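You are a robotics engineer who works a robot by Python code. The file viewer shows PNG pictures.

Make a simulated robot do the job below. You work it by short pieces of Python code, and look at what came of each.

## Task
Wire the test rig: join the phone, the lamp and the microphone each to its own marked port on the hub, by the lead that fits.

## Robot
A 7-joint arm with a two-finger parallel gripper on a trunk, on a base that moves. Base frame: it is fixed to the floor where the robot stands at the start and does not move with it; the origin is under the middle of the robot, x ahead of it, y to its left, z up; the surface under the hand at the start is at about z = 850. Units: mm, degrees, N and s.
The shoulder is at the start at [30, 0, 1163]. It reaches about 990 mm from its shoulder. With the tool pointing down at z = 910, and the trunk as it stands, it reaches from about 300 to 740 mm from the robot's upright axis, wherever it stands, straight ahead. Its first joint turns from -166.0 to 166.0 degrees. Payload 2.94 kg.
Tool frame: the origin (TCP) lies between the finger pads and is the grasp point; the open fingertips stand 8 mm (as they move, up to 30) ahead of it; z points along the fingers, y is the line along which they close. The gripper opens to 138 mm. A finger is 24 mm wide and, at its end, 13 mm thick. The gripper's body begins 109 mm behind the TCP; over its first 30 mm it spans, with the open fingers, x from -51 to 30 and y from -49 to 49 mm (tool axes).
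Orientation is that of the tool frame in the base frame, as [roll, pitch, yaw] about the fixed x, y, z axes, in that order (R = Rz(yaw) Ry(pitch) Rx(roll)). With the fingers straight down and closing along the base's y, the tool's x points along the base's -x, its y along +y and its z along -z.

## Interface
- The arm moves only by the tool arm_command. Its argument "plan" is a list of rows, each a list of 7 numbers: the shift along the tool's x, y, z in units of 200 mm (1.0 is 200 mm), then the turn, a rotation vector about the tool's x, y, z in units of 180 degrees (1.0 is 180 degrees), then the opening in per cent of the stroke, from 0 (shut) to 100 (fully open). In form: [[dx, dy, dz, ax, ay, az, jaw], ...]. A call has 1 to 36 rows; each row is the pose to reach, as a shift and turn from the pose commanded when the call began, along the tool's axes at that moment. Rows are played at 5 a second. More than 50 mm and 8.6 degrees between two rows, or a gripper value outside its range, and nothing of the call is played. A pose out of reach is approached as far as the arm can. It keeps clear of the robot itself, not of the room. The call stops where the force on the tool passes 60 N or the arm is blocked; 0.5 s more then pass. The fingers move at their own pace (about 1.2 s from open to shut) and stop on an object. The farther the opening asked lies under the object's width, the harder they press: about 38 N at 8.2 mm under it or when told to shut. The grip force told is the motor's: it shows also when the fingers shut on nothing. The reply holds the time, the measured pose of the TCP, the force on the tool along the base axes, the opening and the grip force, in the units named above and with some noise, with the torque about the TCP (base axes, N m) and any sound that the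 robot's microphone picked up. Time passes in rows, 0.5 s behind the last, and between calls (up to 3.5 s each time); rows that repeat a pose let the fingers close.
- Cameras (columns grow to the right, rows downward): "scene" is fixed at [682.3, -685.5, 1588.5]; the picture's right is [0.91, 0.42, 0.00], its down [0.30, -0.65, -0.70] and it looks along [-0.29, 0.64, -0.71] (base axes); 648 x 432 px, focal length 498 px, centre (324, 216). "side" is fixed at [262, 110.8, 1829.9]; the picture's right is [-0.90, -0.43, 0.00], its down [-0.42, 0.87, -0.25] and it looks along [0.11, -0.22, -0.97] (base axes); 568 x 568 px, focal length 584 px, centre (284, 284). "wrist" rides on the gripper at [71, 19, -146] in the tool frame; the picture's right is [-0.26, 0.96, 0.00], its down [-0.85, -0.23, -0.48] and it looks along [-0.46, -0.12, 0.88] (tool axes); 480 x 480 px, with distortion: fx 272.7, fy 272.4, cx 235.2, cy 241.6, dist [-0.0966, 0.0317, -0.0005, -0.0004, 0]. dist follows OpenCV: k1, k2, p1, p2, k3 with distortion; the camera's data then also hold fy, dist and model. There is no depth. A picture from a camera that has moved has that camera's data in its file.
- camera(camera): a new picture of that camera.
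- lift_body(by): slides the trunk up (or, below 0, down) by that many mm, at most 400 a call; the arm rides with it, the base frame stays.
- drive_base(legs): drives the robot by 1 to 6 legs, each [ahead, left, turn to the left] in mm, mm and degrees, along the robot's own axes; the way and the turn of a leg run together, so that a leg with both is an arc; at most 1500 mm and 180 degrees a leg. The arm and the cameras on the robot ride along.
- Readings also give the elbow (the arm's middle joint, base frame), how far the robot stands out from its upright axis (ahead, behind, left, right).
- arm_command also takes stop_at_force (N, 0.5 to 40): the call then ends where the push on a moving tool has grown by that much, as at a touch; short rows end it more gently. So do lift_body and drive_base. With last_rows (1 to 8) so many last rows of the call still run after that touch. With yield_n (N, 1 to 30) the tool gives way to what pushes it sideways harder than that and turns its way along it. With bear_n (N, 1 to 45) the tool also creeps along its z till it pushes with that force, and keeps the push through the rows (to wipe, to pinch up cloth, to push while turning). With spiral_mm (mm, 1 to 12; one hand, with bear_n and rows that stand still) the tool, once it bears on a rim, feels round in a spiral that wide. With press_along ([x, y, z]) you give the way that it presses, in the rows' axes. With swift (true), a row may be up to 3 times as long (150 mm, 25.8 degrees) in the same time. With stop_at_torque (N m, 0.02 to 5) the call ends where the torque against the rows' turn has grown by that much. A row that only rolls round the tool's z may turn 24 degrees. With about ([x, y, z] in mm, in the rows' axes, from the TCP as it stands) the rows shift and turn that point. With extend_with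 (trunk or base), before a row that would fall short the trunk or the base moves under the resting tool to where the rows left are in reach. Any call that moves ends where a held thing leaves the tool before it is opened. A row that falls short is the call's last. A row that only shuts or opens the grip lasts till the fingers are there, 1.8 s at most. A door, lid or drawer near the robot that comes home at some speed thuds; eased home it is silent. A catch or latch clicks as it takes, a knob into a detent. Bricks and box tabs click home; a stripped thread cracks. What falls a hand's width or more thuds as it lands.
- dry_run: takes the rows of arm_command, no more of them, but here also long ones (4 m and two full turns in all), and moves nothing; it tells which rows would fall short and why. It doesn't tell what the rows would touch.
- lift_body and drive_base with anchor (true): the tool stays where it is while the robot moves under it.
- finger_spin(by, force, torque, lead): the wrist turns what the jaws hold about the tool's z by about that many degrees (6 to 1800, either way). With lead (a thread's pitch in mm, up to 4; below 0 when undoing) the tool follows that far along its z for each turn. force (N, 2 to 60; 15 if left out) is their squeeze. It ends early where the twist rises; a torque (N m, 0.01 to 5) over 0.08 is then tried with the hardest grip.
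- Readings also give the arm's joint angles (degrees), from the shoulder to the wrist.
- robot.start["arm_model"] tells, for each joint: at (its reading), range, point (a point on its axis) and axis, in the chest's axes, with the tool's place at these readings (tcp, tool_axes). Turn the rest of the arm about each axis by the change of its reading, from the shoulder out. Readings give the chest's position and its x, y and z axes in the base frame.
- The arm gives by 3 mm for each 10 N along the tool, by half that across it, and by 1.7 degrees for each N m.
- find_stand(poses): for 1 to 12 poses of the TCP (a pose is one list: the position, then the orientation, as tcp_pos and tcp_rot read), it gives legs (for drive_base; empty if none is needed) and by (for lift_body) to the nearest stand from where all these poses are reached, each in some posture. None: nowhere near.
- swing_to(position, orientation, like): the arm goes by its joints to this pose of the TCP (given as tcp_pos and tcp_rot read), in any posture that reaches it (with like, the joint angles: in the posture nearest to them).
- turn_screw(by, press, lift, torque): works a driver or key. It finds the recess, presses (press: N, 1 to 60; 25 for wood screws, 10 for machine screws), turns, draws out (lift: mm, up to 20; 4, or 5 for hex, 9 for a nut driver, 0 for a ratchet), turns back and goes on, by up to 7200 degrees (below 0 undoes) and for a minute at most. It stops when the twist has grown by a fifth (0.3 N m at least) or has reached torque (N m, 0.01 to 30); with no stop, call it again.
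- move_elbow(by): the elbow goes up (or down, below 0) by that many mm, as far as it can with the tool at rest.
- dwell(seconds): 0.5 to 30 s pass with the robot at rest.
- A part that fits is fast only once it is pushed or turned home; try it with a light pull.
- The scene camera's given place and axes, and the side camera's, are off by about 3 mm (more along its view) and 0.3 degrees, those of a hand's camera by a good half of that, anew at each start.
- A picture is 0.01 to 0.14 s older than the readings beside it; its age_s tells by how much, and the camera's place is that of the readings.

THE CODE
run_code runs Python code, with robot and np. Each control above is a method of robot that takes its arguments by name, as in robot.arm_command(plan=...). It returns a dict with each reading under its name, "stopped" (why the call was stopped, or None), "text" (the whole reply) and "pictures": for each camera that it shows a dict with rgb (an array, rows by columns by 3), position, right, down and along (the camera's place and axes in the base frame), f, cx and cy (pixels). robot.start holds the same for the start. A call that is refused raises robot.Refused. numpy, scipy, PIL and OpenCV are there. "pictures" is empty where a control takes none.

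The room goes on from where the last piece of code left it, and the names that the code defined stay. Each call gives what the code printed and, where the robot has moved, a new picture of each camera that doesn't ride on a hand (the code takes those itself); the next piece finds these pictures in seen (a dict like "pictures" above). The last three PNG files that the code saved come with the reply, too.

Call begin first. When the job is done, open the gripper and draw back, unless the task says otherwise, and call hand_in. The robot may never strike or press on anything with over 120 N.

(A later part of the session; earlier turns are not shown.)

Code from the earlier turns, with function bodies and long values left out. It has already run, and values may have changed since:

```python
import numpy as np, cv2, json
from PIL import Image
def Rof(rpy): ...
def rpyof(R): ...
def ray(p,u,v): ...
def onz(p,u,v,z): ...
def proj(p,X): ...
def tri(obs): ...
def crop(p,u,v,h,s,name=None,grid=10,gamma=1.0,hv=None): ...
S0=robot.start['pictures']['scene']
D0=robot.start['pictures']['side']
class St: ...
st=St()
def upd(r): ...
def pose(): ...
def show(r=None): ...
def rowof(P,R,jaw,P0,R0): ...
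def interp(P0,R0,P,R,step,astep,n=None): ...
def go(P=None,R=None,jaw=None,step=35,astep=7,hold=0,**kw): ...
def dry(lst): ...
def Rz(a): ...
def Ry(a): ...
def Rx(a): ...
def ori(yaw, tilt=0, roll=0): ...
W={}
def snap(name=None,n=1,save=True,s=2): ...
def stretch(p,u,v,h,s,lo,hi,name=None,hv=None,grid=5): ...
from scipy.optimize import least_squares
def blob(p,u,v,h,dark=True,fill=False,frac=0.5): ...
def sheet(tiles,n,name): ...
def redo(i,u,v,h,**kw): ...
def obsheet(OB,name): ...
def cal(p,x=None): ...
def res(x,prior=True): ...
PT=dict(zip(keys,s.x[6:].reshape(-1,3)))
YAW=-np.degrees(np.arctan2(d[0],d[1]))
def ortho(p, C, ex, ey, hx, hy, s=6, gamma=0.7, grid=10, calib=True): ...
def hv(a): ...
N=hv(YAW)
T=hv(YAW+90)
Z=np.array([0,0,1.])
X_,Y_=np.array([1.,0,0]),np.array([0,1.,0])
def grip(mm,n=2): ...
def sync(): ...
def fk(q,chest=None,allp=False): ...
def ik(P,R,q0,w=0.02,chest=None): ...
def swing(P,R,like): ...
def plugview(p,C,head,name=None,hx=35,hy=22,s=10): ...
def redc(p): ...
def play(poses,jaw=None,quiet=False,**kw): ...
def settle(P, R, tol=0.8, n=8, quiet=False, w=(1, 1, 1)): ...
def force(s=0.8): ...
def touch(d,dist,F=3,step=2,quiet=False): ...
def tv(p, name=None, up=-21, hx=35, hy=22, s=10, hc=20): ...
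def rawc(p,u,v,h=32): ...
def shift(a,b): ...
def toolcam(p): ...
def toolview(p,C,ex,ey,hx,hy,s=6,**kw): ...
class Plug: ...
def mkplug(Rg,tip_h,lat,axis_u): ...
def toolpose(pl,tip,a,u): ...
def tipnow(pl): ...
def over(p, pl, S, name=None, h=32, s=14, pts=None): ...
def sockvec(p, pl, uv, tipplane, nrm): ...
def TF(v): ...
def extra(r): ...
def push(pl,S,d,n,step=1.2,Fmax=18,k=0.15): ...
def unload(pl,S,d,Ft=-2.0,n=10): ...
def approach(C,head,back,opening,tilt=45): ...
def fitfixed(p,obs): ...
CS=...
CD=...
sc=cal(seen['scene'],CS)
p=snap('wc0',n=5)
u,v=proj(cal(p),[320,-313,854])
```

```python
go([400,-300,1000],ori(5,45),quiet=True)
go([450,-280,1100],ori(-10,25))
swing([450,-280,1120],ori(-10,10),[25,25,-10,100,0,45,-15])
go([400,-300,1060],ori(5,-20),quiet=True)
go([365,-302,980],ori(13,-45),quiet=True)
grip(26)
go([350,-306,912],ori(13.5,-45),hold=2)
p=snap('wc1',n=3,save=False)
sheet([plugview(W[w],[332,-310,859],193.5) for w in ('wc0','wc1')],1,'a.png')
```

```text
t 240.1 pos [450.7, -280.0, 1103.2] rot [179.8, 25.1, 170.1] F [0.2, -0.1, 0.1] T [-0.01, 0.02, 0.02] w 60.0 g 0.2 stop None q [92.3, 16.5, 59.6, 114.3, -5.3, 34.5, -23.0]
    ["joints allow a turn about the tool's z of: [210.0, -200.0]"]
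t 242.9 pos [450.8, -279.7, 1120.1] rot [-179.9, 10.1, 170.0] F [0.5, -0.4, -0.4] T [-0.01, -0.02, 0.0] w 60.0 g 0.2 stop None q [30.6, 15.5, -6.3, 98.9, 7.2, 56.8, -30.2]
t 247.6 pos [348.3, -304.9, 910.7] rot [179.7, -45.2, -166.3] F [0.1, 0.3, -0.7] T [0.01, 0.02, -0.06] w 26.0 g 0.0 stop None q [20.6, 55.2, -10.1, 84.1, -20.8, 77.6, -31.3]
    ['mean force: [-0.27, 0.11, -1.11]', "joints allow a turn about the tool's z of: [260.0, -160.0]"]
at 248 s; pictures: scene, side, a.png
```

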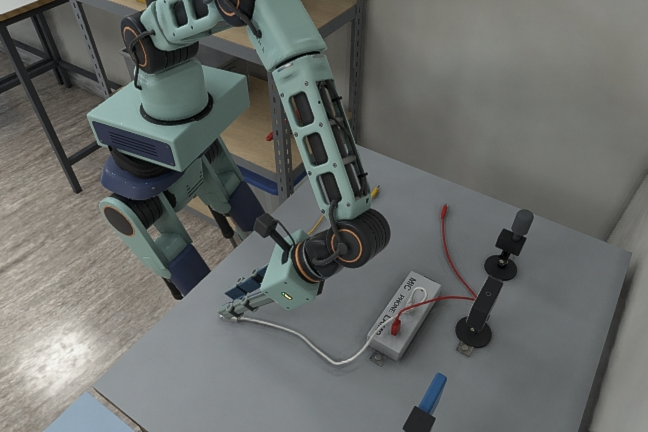

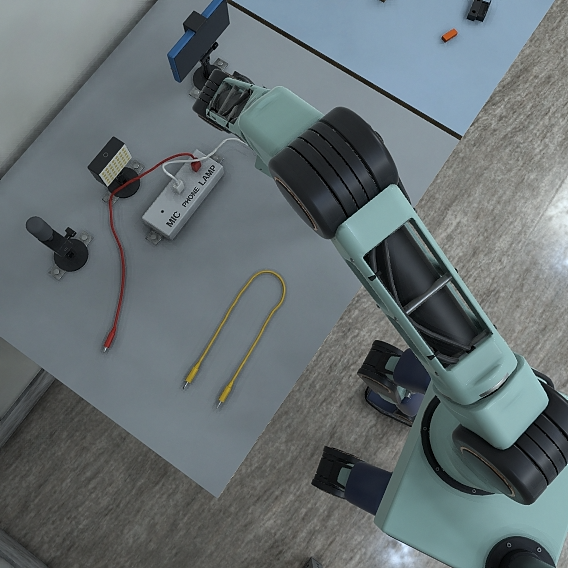

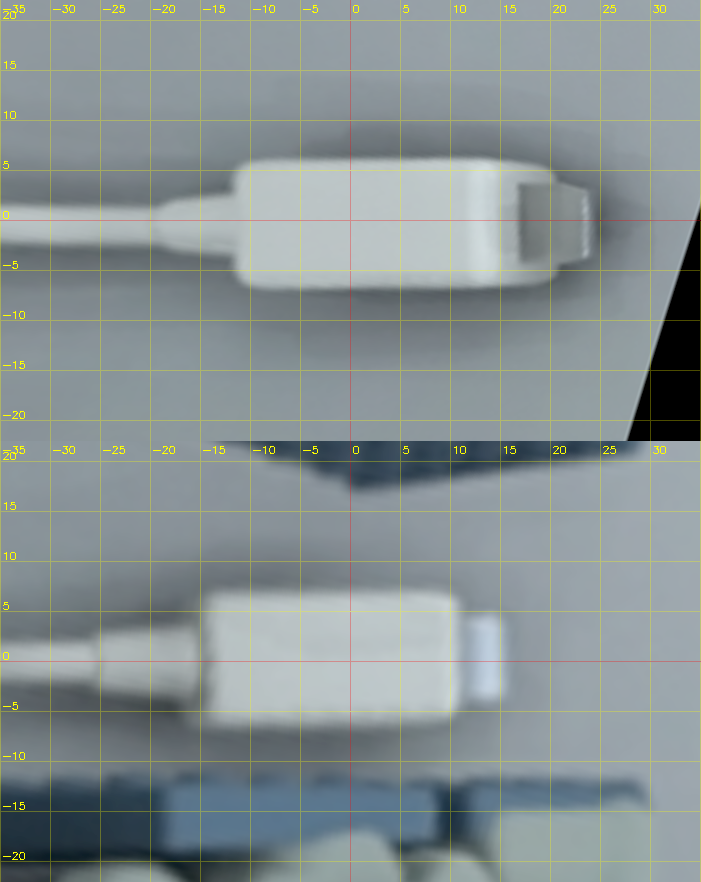

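```python
approach(np.array([332,-310,0])-hv(193.5)*1.5,193.5,17.5,23)
p=snap('wc2',n=3,save=False)
Image.fromarray(tv(p,up=-19.5)).save('a.png')
```

```text
t 251.7 pos [350.3, -305.3, 886.6] rot [-179.9, -44.8, -166.6] F [0.1, -0.4, 0.1] T [0.0, -0.02, 0.04] w 22.5 g 0.1 stop None q [20.7, 57.8, -9.9, 83.3, -20.5, 75.5, -30.3]
    ["joints allow a turn about the tool's z of: [260.0, -160.0]"]
touch [350.4, -304.7, 879.8] [0.5, 0.2, 0.3] []
at 253 s; pictures: scene, side, a.png
```

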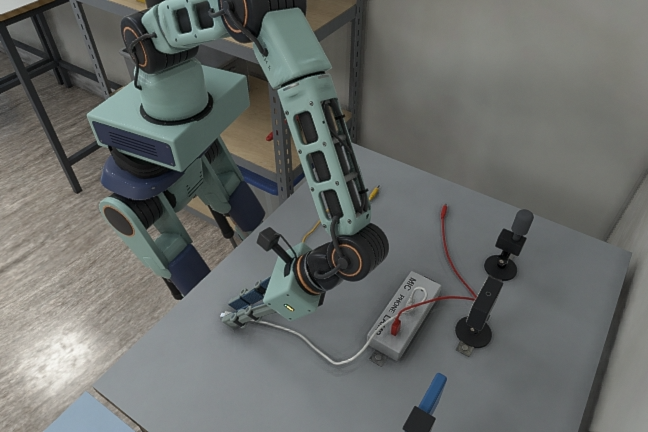

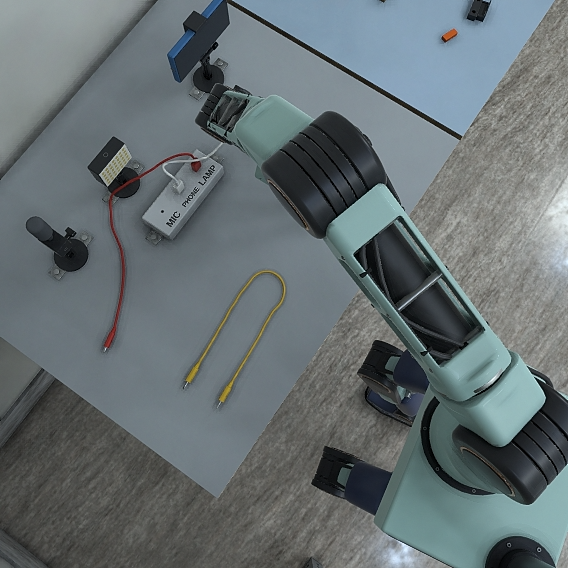

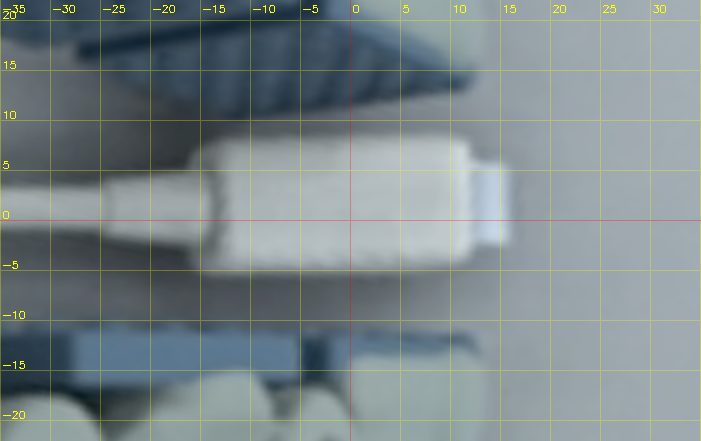

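```python
grip(14.5);grip(0,3);show()
p=snap('wc3',n=3,save=False);Pg,Rg=pose()
go(st.P+[0,0,25],step=8,hold=1,quiet=True)
q=snap('wc4',n=3,save=False)
sheet([tv(p,up=-23),tv(q,up=-23)],1,'a.png')
pl=mkplug(Rg,38,0,-24.4);S=PT['ps']
way=[(np.array([430,-350,935.]),ori(35,-45)),(np.array([540,-345,985.]),ori(62,-45)),(np.array([630,-305,1000.]),ori(78,-45)),toolpose(pl,S+T*20,-T,Z),toolpose(pl,S-T*10,-T,Z)]
print(way[-2][0],way[-1][0]);dry(way)
for P,R in way[:3]: go(P,R,step=20,astep=5,quiet=True)
show()
p=snap('wc5',n=2)
```

```text
t 255.2 pos [349.0, -304.9, 879.5] rot [-179.8, -44.8, -166.6] F [-0.5, -0.8, 0.3] T [-0.01, 0.01, 0.0] w 13.0 g 38.5 stop None q [20.6, 58.5, -9.9, 83.5, -20.5, 74.8, -29.9]
    ['mean force: [0.04, 0.17, 0.15]', "joints allow a turn about the tool's z of: [260.0, -160.0]"]
[ 698.92 -290.17  992.21] [ 694.27 -319.81  992.21]
every row is in reach
t 261.2 pos [629.8, -304.0, 1001.0] rot [-179.8, -44.9, -101.9] F [-1.2, -0.1, -0.8] T [0.01, 0.01, 0.02] w 13.0 g 37.5 stop None q [8.2, 57.7, -4.1, 59.9, -44.5, 70.5, -70.1]
    ["joints allow a turn about the tool's z of: [280.0, -110.0]"]
at 261 s; pictures: scene, side, a.png, wc5.png
```

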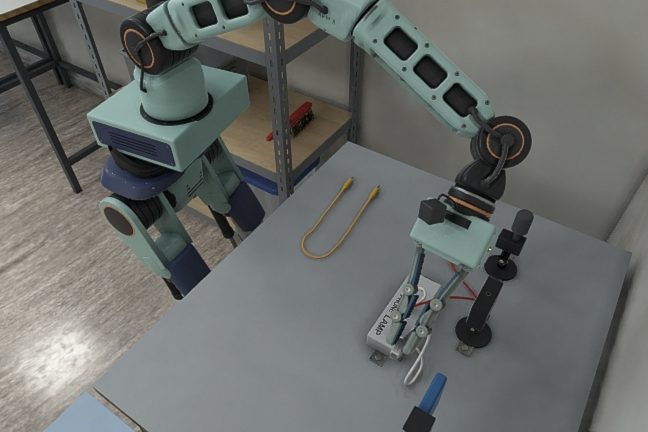

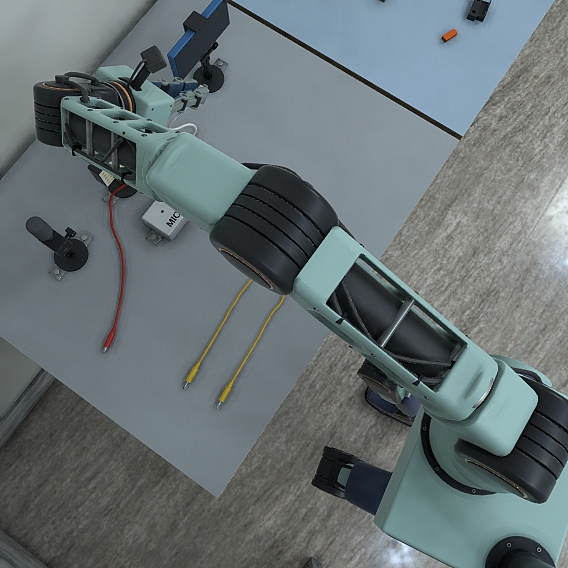

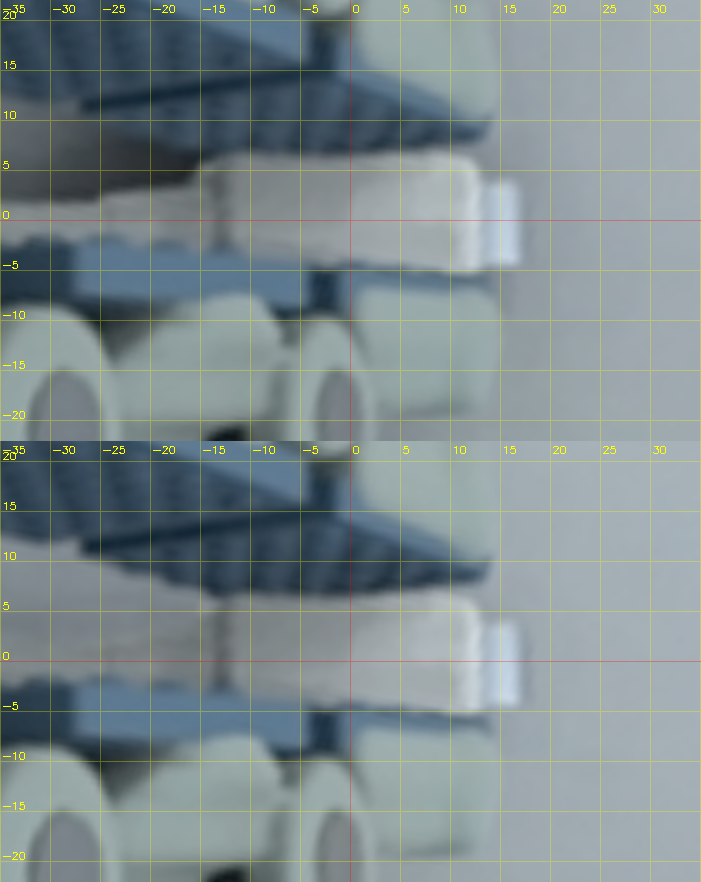

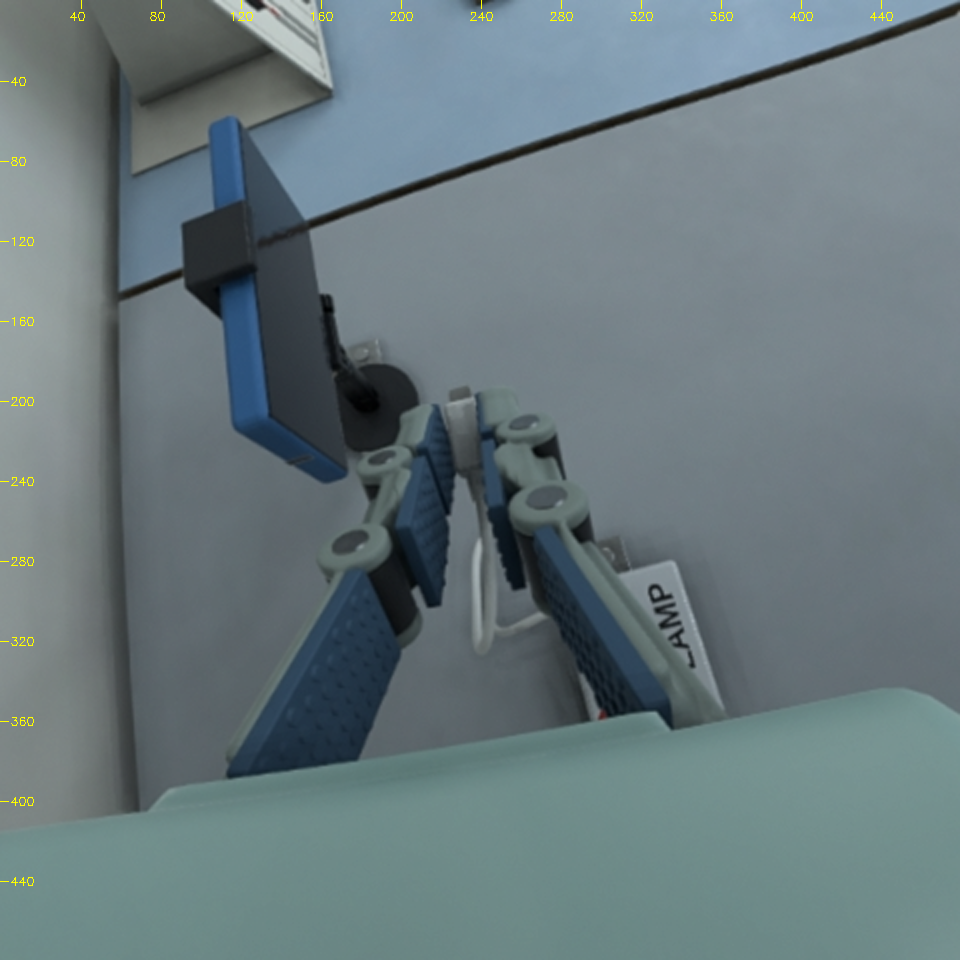

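```python
pl=mkplug(Rg,38,-0.3,-24.4)
P,R=toolpose(pl,S+T*28,-T,Z)
go([660,-280,997],ori(80,-45),step=15,quiet=True)
go(P,R,step=15,hold=1)
P,R=toolpose(pl,S+T*7,-T,Z)
settle(P,R,tol=1.5)
p=snap('wc6',n=4);over(p,pl,S,'a.png',h=24,s=20)
print(TF(tipnow(pl)-S),force())
```

```text
t 263.2 pos [698.0, -279.4, 994.2] rot [-179.9, -45.0, -99.0] F [0.1, 0.0, -0.4] T [0.01, -0.02, -0.03] w 13.0 g 38.1 stop None q [6.8, 73.7, -2.5, 29.1, -43.1, 81.6, -80.3]
    ["joints allow a turn about the tool's z of: [260.0, -90.0]"]
t 265.3 pos [696.9, -303.9, 992.3] rot [-179.8, -44.8, -99.1] F [0.4, 0.1, 1.0] T [-0.05, -0.02, 0.02] w 13.0 g 37.6 stop None q [8.7, 74.7, -2.6, 27.3, -43.0, 80.8, -82.1]
    ["joints allow a turn about the tool's z of: [260.0, -90.0]"]
[-0.14  6.13  0.09] [-0.33 -0.08  0.21]
at 266 s; pictures: scene, side, wc6.png, a.png
```

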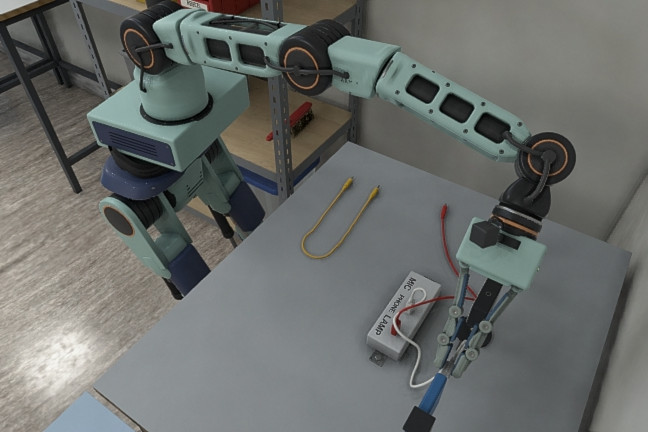

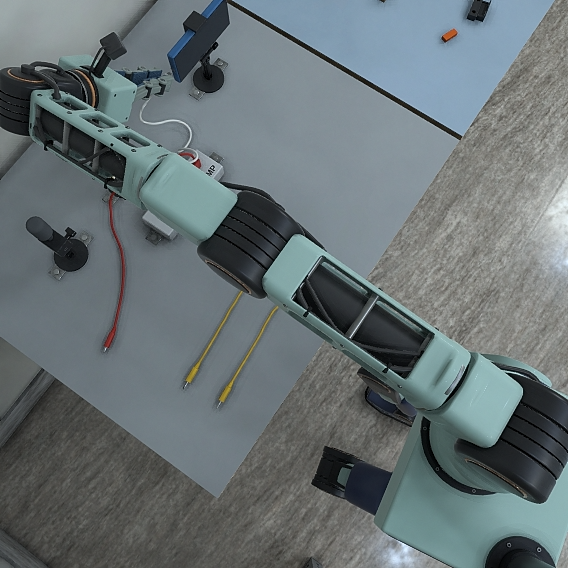

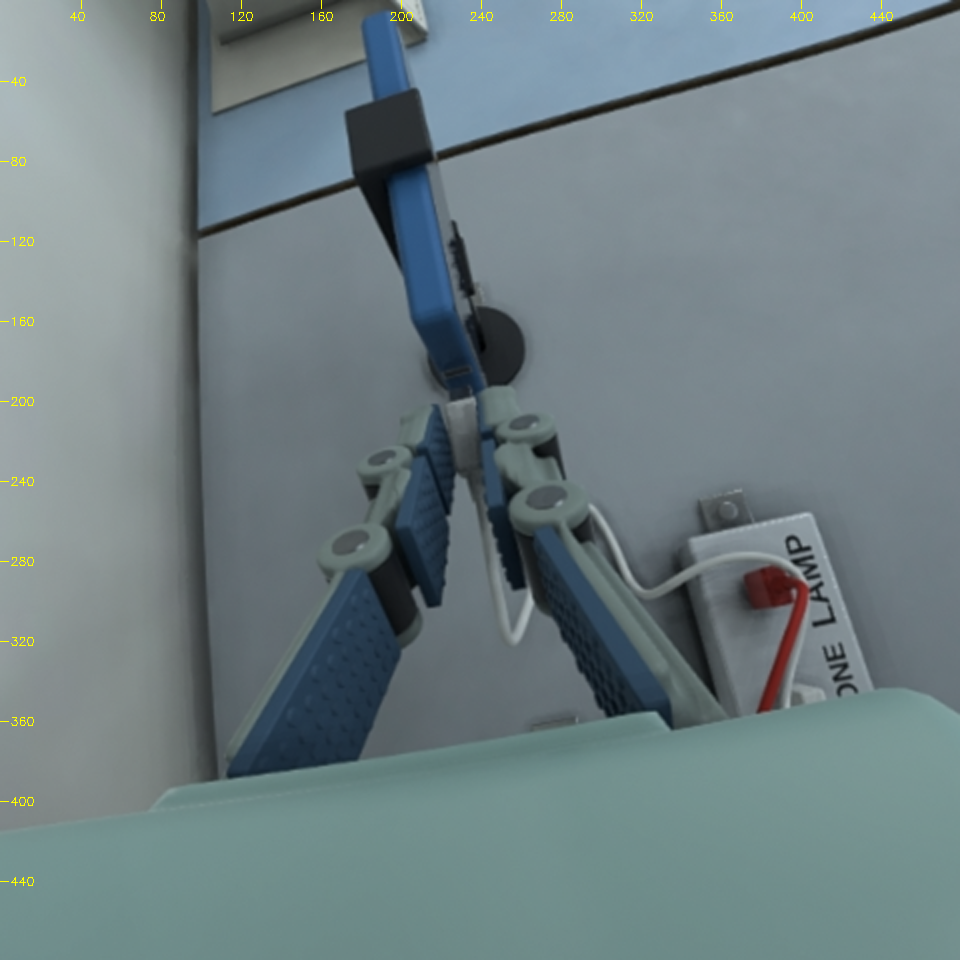

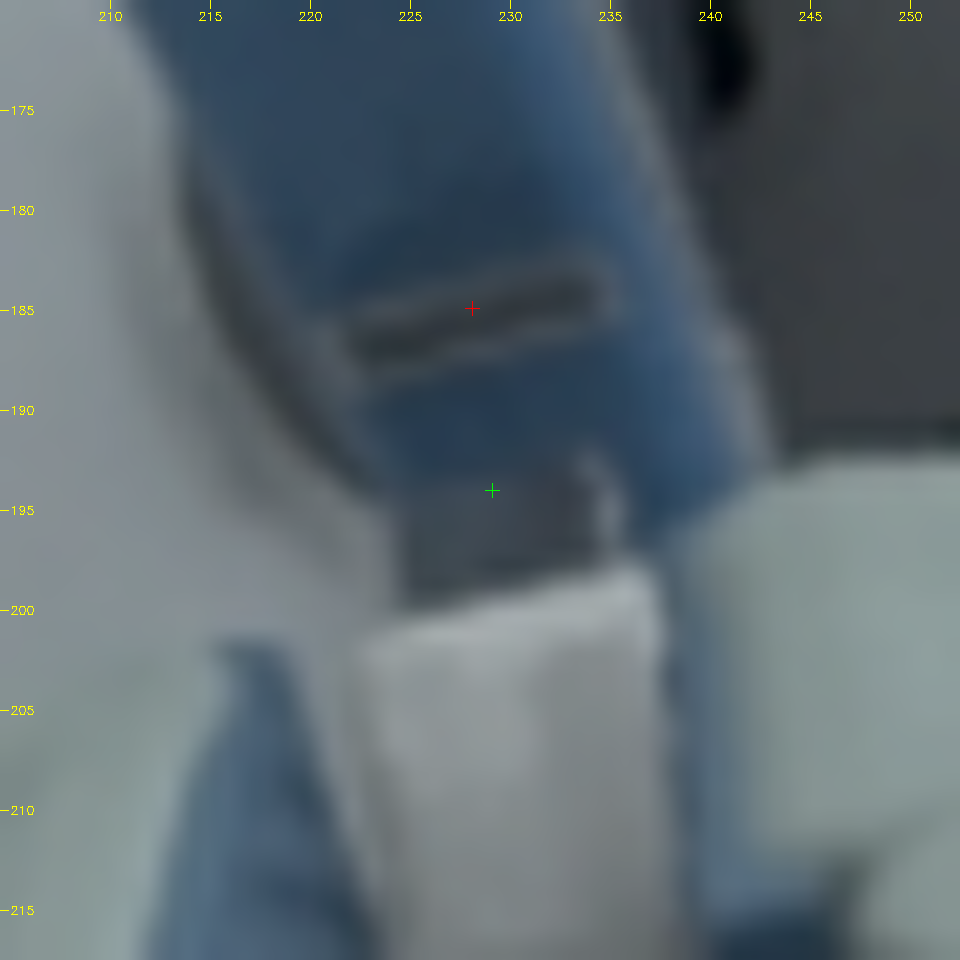

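```python
for g in (5,6,7): print(g,TF(sockvec(p,pl,(228.2,185.3),g,Z)))
v=sockvec(p,pl,(228.2,185.3),6.5,Z)
go(st.P+N*(v@N)*.7-T*2.5,hold=1,quiet=True)
p=snap('wc7',n=3,save=False);i1=over(p,pl,S,h=24,s=12)
touch(-T,12,2.5,step=1.5)
print(TF(force()),TF(tipnow(pl)-S))
p=snap('wc8',n=3,save=False);i2=over(p,pl,S,h=24,s=12)
sheet([i1,i2],2,'a.png')
```

```text
5 [-0.97 -5.    3.62]
6 [-0.77 -6.    1.81]
7 [-0.56 -7.   -0.01]
touch [694.9, -311.3, 991.3] [0.3, 0.5, 1.0] []
[-0.07  0.22 -0.19] [-0.99 -1.5  -0.91]
at 269 s; pictures: scene, side, a.png
```

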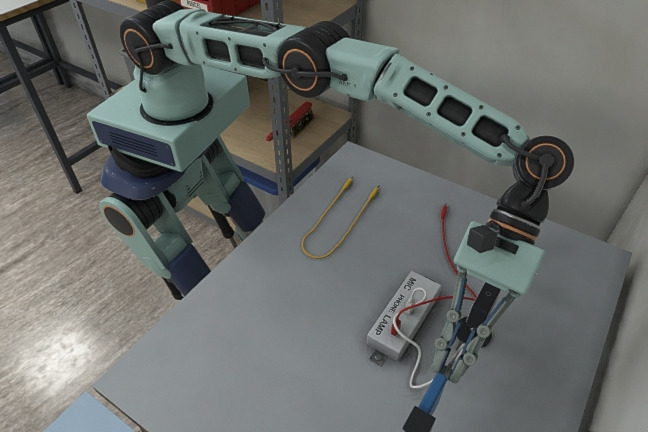

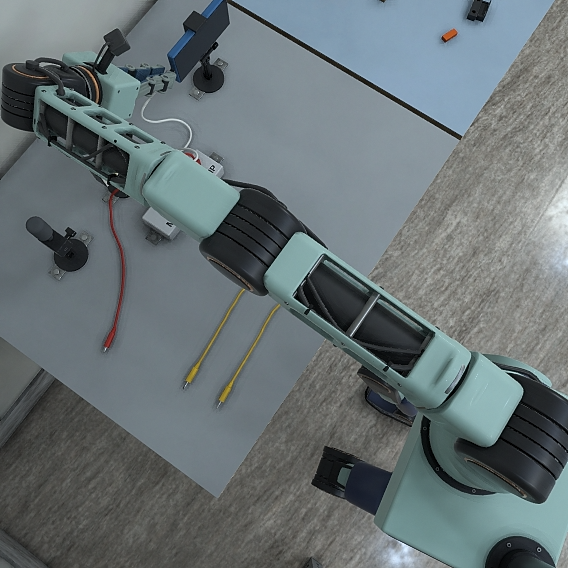

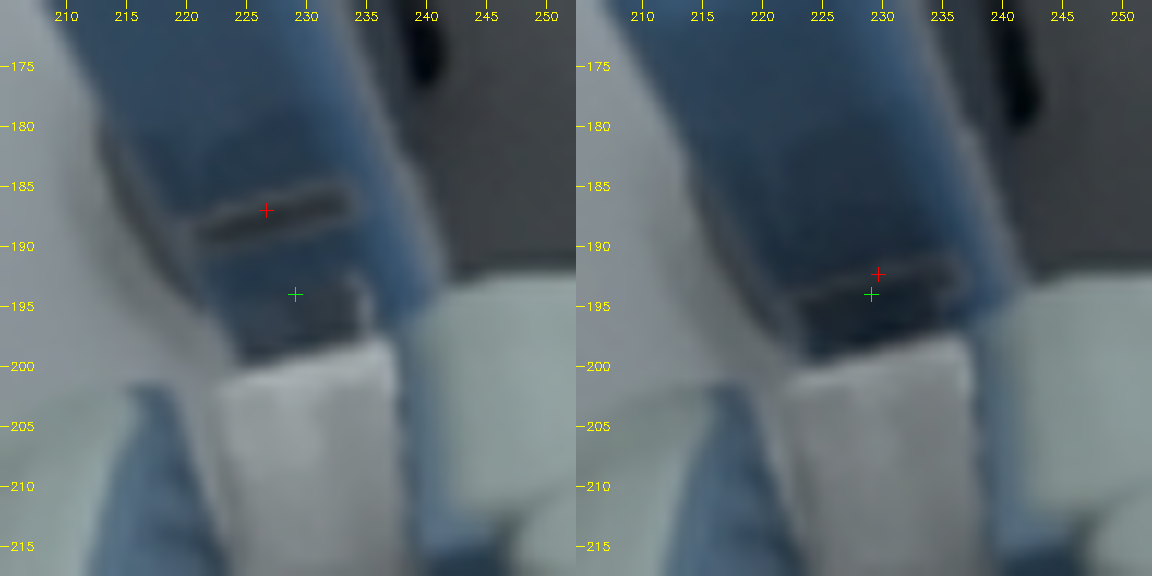

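```python
go(st.P+Z*0.7,hold=3,quiet=True)
push(pl,S,-T,4,step=1.0,Fmax=7)
p=snap('wc9',n=3,save=False);i3=over(p,pl,S,h=24,s=12)
sheet([i2,i3],2,'a.png')
sheet([tv(W['wc6'],up=-19.5),tv(p,up=-19.5)],1,'b.png')
```

```text
depth 1.6 off [-0.98 -1.58 -0.81] F [-0.1   2.87 -0.85] w 13.0 []
depth 1.6 off [-0.98 -1.58 -0.81] F [-0.05  2.85 -1.21] w 13.0 []
depth 1.7 off [-1.12 -1.71 -0.94] F [ 0.3   4.   -0.61] w 13.0 []
depth 1.8 off [-1.11 -1.85 -0.88] F [0.06 4.45 0.48] w 13.0 []
at 275 s; pictures: scene, side, a.png, b.png
```

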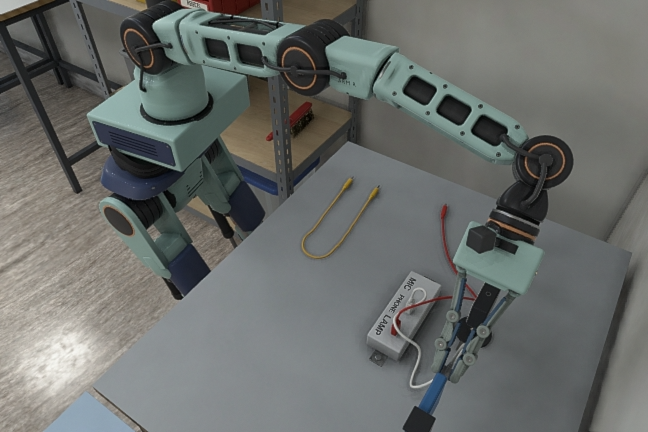

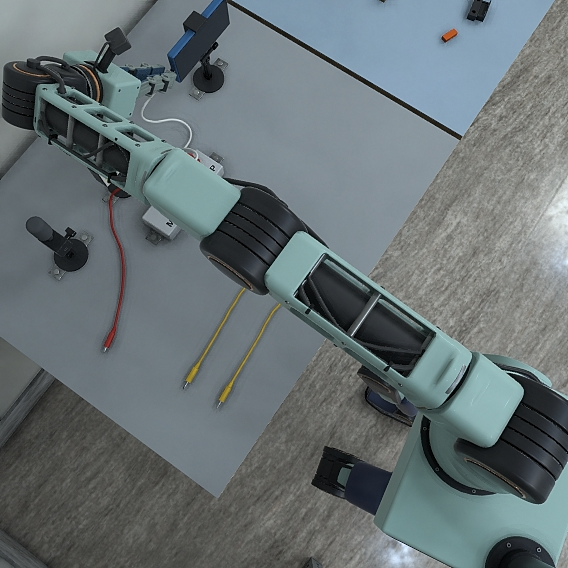

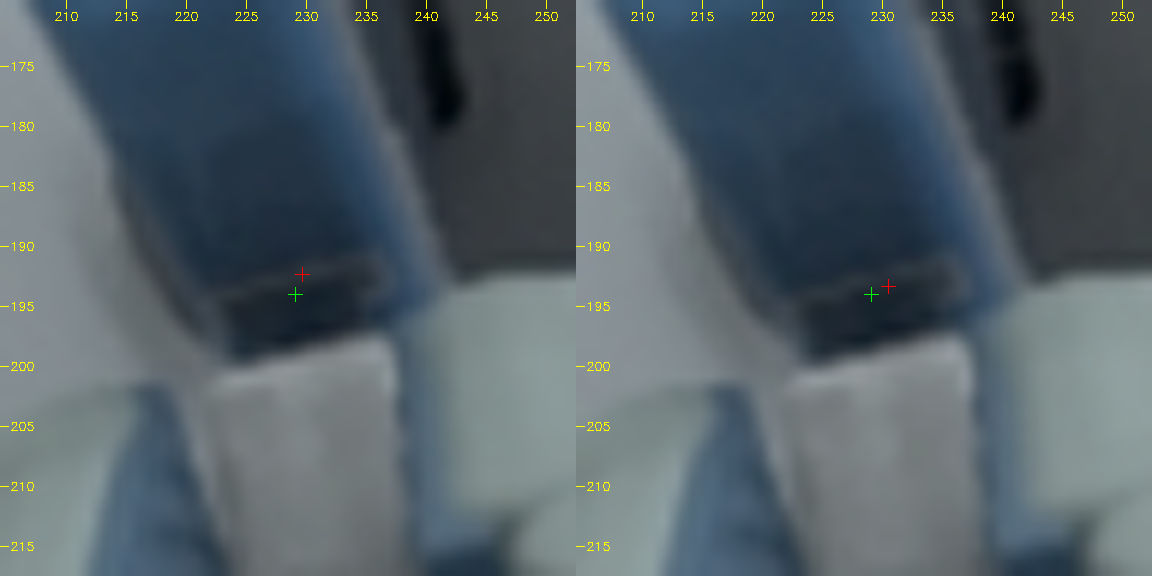

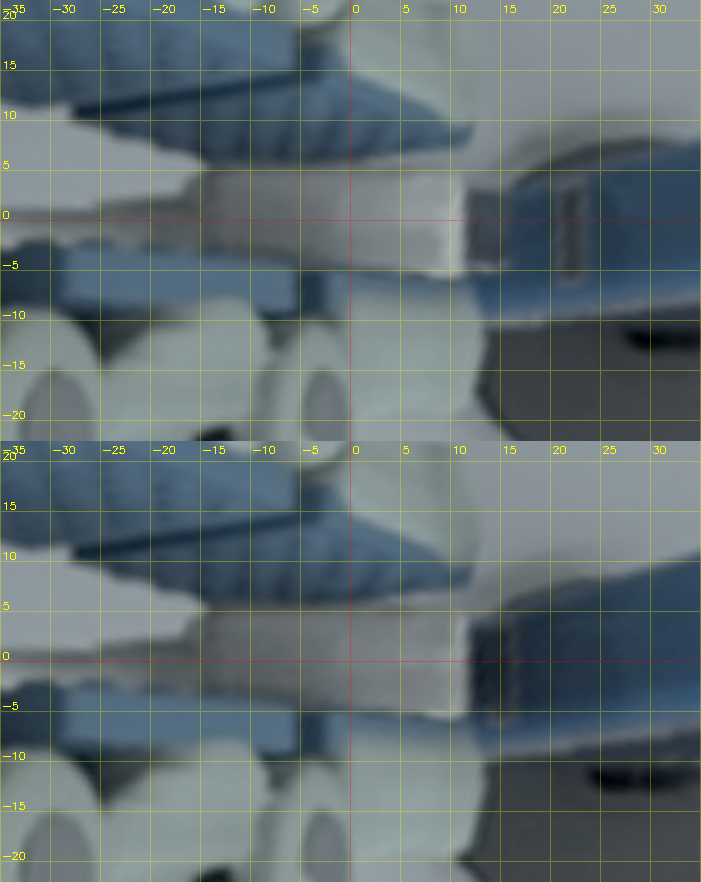

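```python
push(pl,S,-T,6,step=1.0,Fmax=10.5)
p=snap('wc10',n=3,save=False);i4=over(p,pl,S,h=24,s=12)
sheet([i3,i4],2,'a.png')
```

```text
depth 1.3 off [ 0.04 -1.3   0.92] F [0.84 5.89 0.94] w 13.0 []
depth 3.2 off [-0.69 -3.19 -0.34] F [0.24 6.92 1.04] w 13.0 []
depth 3.4 off [-0.81 -3.4  -0.34] F [0.62 7.93 2.23] w 13.0 []
depth 2.9 off [ 0.65 -2.87 -1.17] F [-0.17  9.28  0.8 ] w 13.0 []
depth 3.4 off [ 0.57 -3.38 -1.17] F [-0.19 10.3   1.3 ] w 13.0 []
depth 4.2 off [-1.54 -4.17 -0.51] F [-0.07 10.78  0.38] w 13.0 []
at 281 s; pictures: scene, side, a.png
```

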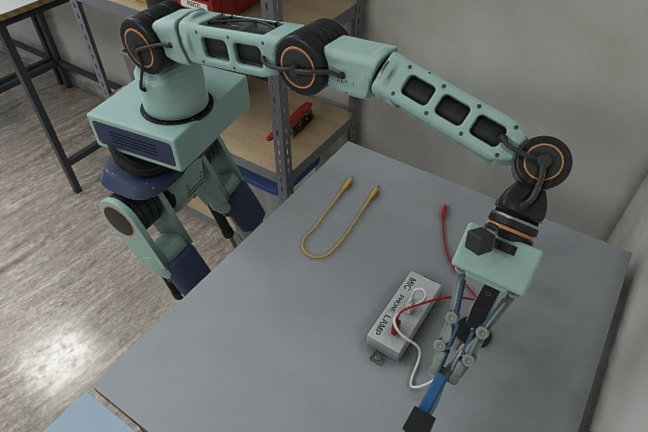

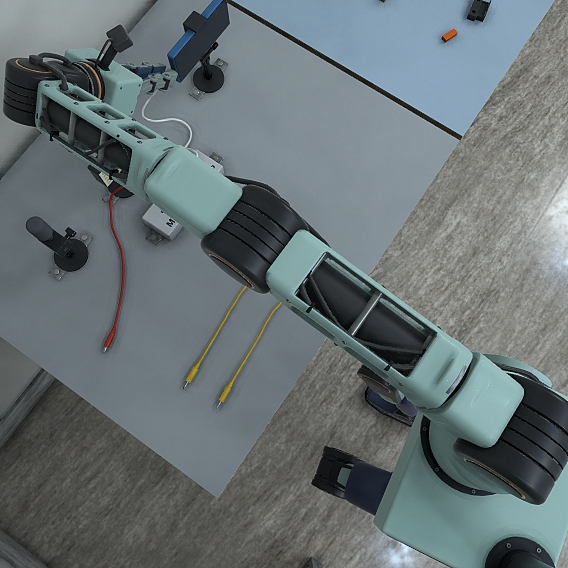

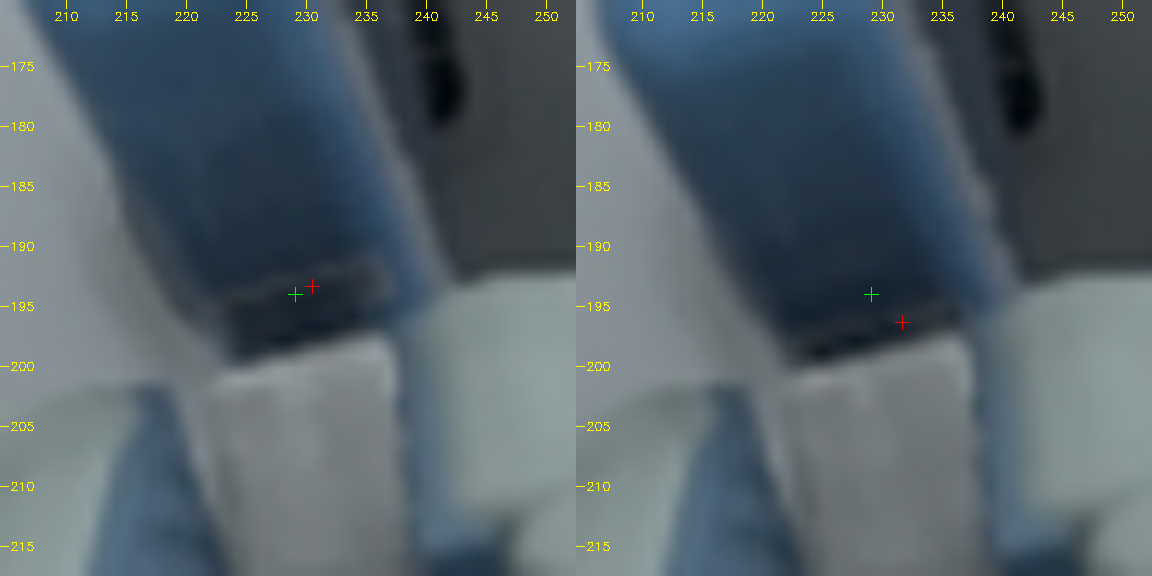

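```python
def play(poses,jaw=None,quiet=False,**kw):
    if jaw is not None: st.jaw=jaw
    r=None
    for i in range(0,len(poses),36):
        ch=poses[i:i+36];Ps=st.P.copy()
        r=upd(robot.arm_command(plan=[rowof(P,R,st.jaw,st.P,st.R) for P,R in ch],**kw))
        Pm,Rm=pose()
        st.P,st.R=np.array(ch[-1][0],float),ch[-1][1]
        bad=np.linalg.norm(Pm-st.P)>20 or 'out of reach' in r['text']
        if 'heard' in r['text'] and quiet: print('   ',[l for l in r['text'].split('\n') if 'heard' in l])
        if r['stopped'] and 'stop_at_force' in kw and 'lies on the row' in r['text'] and np.linalg.norm(st.P-Ps)>0.1 and 'last_rows' not in kw:
            d=(st.P-Ps)/np.linalg.norm(st.P-Ps); st.P=Ps+d*((Pm-Ps)@d); break
        if r['stopped'] or bad or 'bear_n' in kw or 'yield_n' in kw:
            st.P,st.R=Pm,Rm
            if bad and not r['stopped'] and not kw: print('FELL SHORT'); quiet=False
            break
    if not quiet or (r['stopped'] and not kw): show(r)
    return r
push(pl,S,-T,8,step=1.0,Fmax=14)
p=snap('wc11',n=3,save=False);i5=over(p,pl,S,h=24,s=12)
sheet([i4,i5],2,'a.png')
```

```text
['heard: snap']
depth 7.8 off [ 0.78 -7.77 -0.94] F [-0.56  8.02 -0.71] w 13.0 ['heard: snap']
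depth 7.7 off [ 0.79 -7.73 -0.91] F [-0.82  9.02 -0.58] w 13.0 []
depth 7.8 off [ 0.79 -7.77 -0.84] F [-1.5  10.26  1.01] w 13.0 []
depth 7.7 off [ 0.84 -7.75 -0.91] F [-0.72 10.94  1.16] w 13.0 []
depth 7.8 off [ 0.74 -7.8  -1.  ] F [-1.38 12.05 -0.4 ] w 13.0 []
depth 7.8 off [ 0.66 -7.8  -1.  ] F [-2.6  13.71  0.14] w 13.0 []
depth 7.9 off [ 0.73 -7.91 -0.9 ] F [-1.42 14.6  -0.19] w 13.0 []
at 289 s; pictures: scene, side, a.png
```

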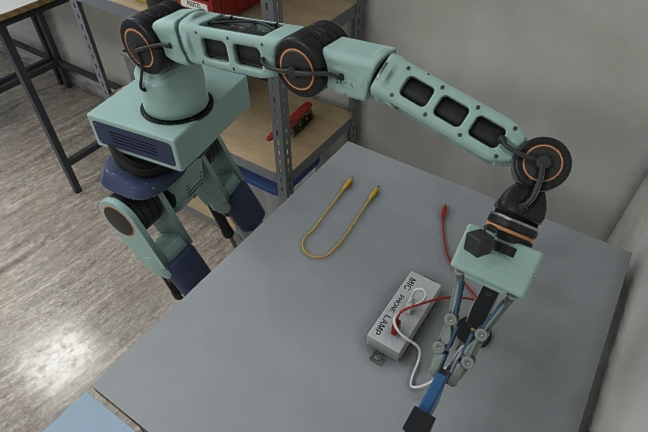

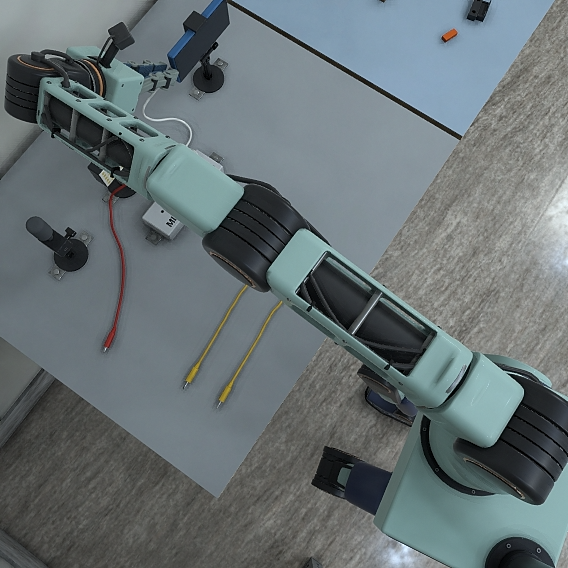

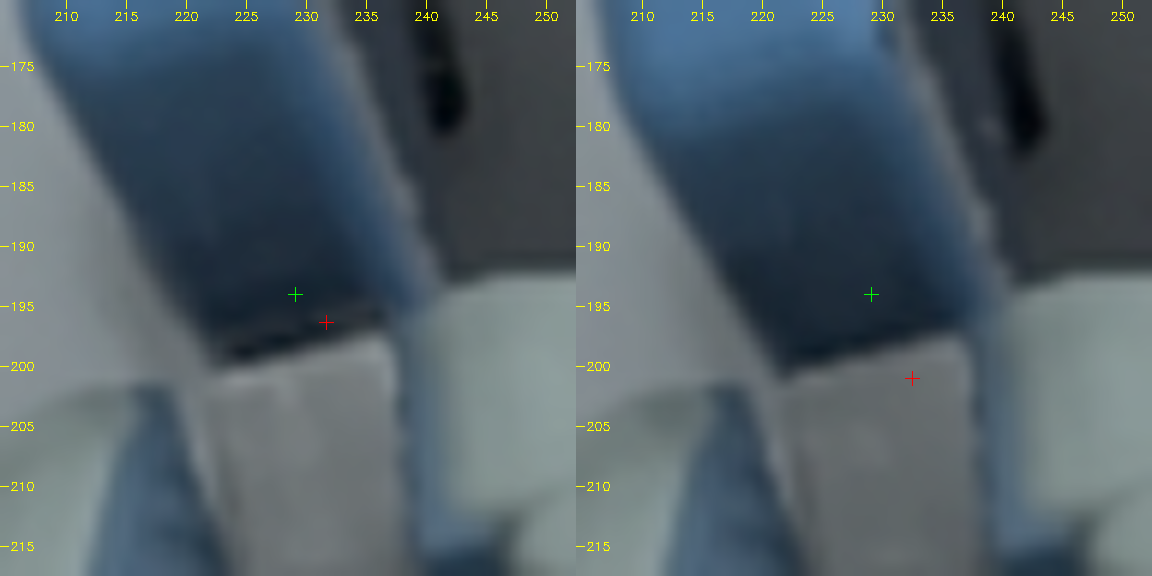

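```python
unload(pl,S,-T,n=12)
grip(24);show()
go(st.P-st.R[:,2]*15,step=5,quiet=True)
go(st.P-st.R[:,2]*25,step=12,hold=1)
p=snap('wc12',n=3)
crop(p,240,225,60,8,'a.png',10,.7)
```

```text
back: depth 7.8 F [-1.51 12.36 -0.68] []
  back: depth 7.9 F [ 0.19  9.74 -0.49] []
  back: depth 7.9 F [ 1.32  6.83 -0.58] []
  back: depth 7.9 F [0.56 6.4  0.84] []
  back: depth 7.8 F [1.42 5.02 0.94] []
  back: depth 7.9 F [1.17 3.24 0.89] []
  back: depth 7.9 F [ 2.16  1.3  -0.4 ] []
  back: depth 7.9 F [ 0.45  0.5  -0.73] []
  back: depth 7.9 F [-1.72 -0.99 -1.35] []
  back: depth 7.9 F [-2.38 -0.95 -1.09] []
  back: depth 7.8 F [-1.2  -1.86 -1.03] []
t 301.7 pos [695.4, -316.5, 991.5] rot [180.0, -44.6, -99.0] F [0.5, -0.4, 0.2] T [-0.01, -0.01, 0.0] w 23.9 g 0.1 stop None q [9.7, 75.2, -2.8, 26.4, -42.6, 80.4, -83.2]
    ['mean force: [-0.59, -0.58, -0.19]', "joints allow a turn about the tool's z of: [260.0, -90.0]"]
t 303.7 pos [698.0, -287.8, 1020.6] rot [180.0, -44.6, -98.9] F [0.8, -0.1, -0.2] T [-0.02, 0.02, -0.02] w 23.9 g 0.0 stop None q [7.5, 72.8, -2.8, 26.5, -42.3, 83.6, -83.3]
    ["joints allow a turn about the tool's z of: [260.0, -90.0]"]
at 304 s; pictures: scene, side, wc12.png, a.png
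```

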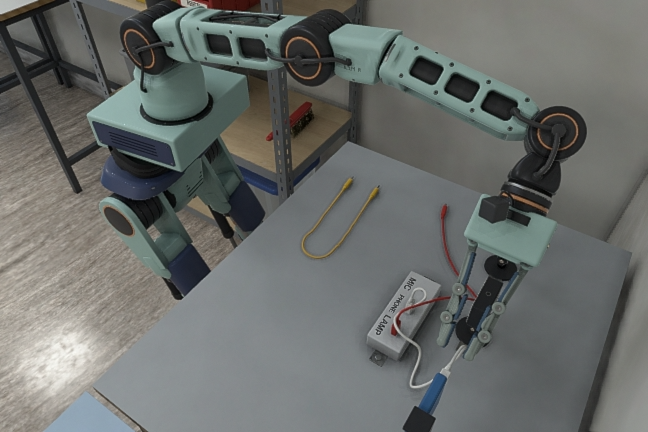

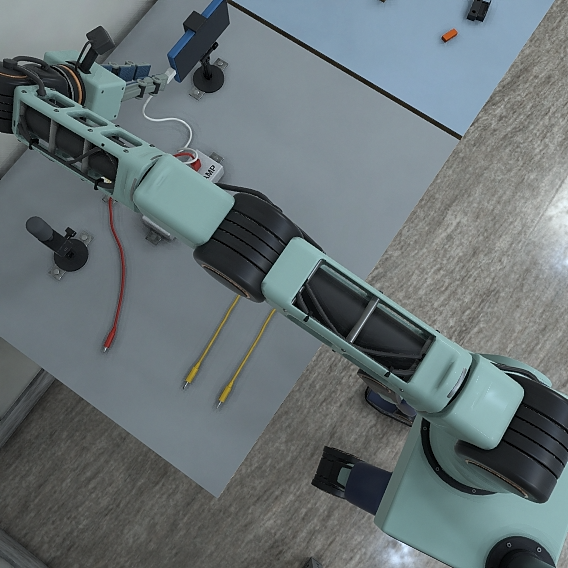

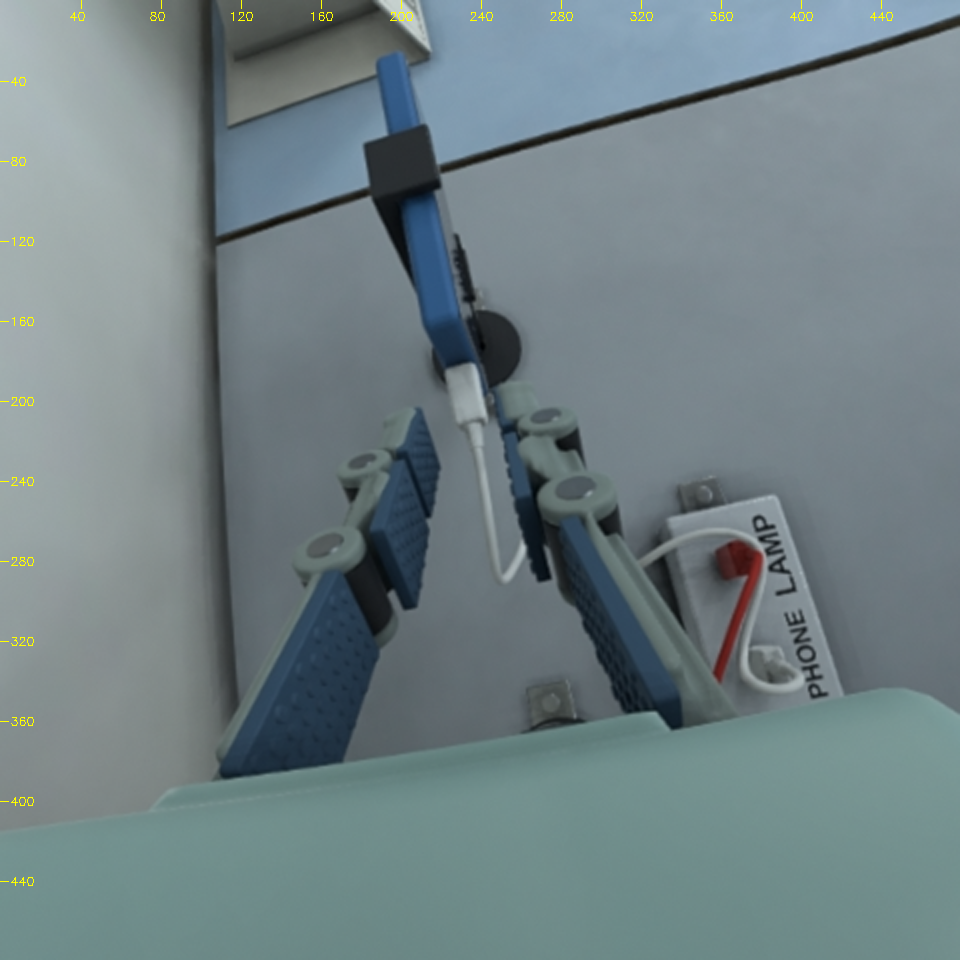

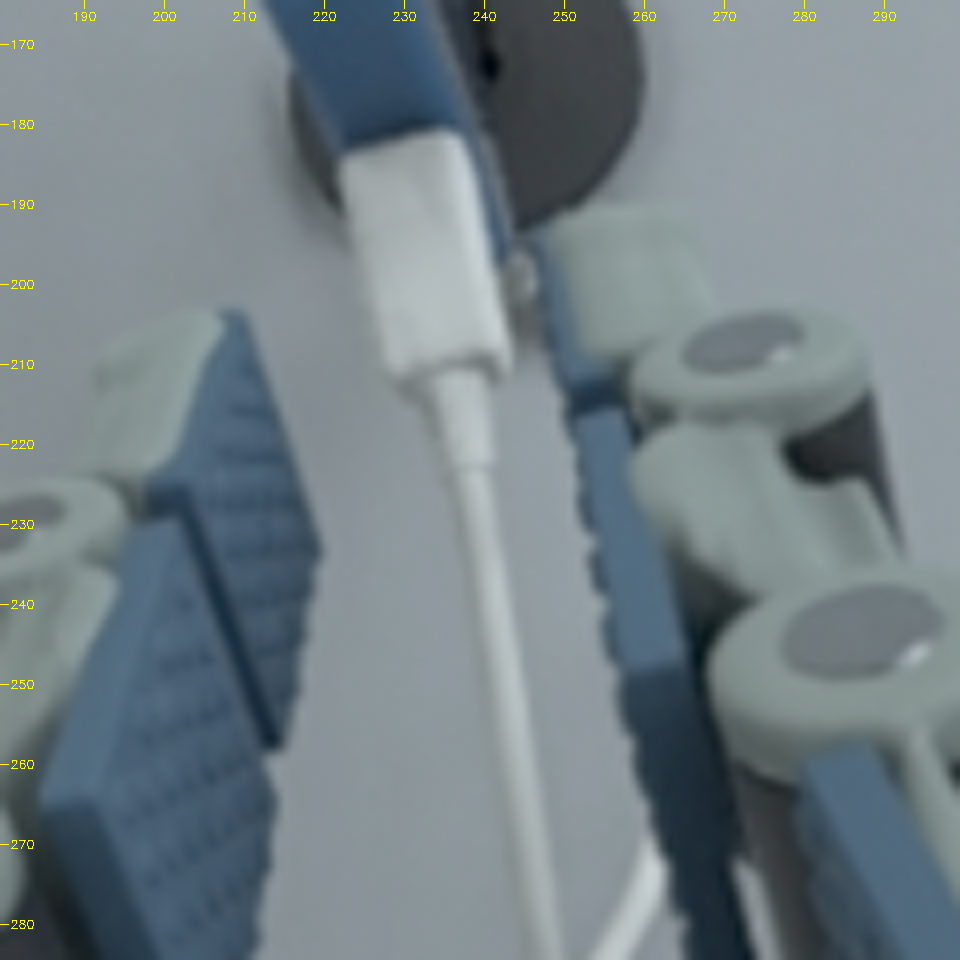

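```python
go([670,-280,1055],ori(80,-45),quiet=True)
go([540,-230,1080],ori(50,-15),quiet=True)
go([500,-80,1080],ori(-30,-10));
sd=cal(seen['side'],CD)
Image.fromarray(ortho(sd,[620,40,855],X_,Y_,100,110,4,grid=20)).save('a.png')
```

```text
t 309.3 pos [499.6, -81.6, 1078.0] rot [179.7, -9.6, 150.0] F [-0.4, -0.7, 0.8] T [0.0, -0.02, -0.01] w 23.9 g 0.3 stop None q [7.4, 26.5, -5.8, 89.9, 6.0, 73.0, 15.0]
    ["joints allow a turn about the tool's z of: [200.0, -240.0]"]
at 309 s; pictures: scene, side, a.png
```

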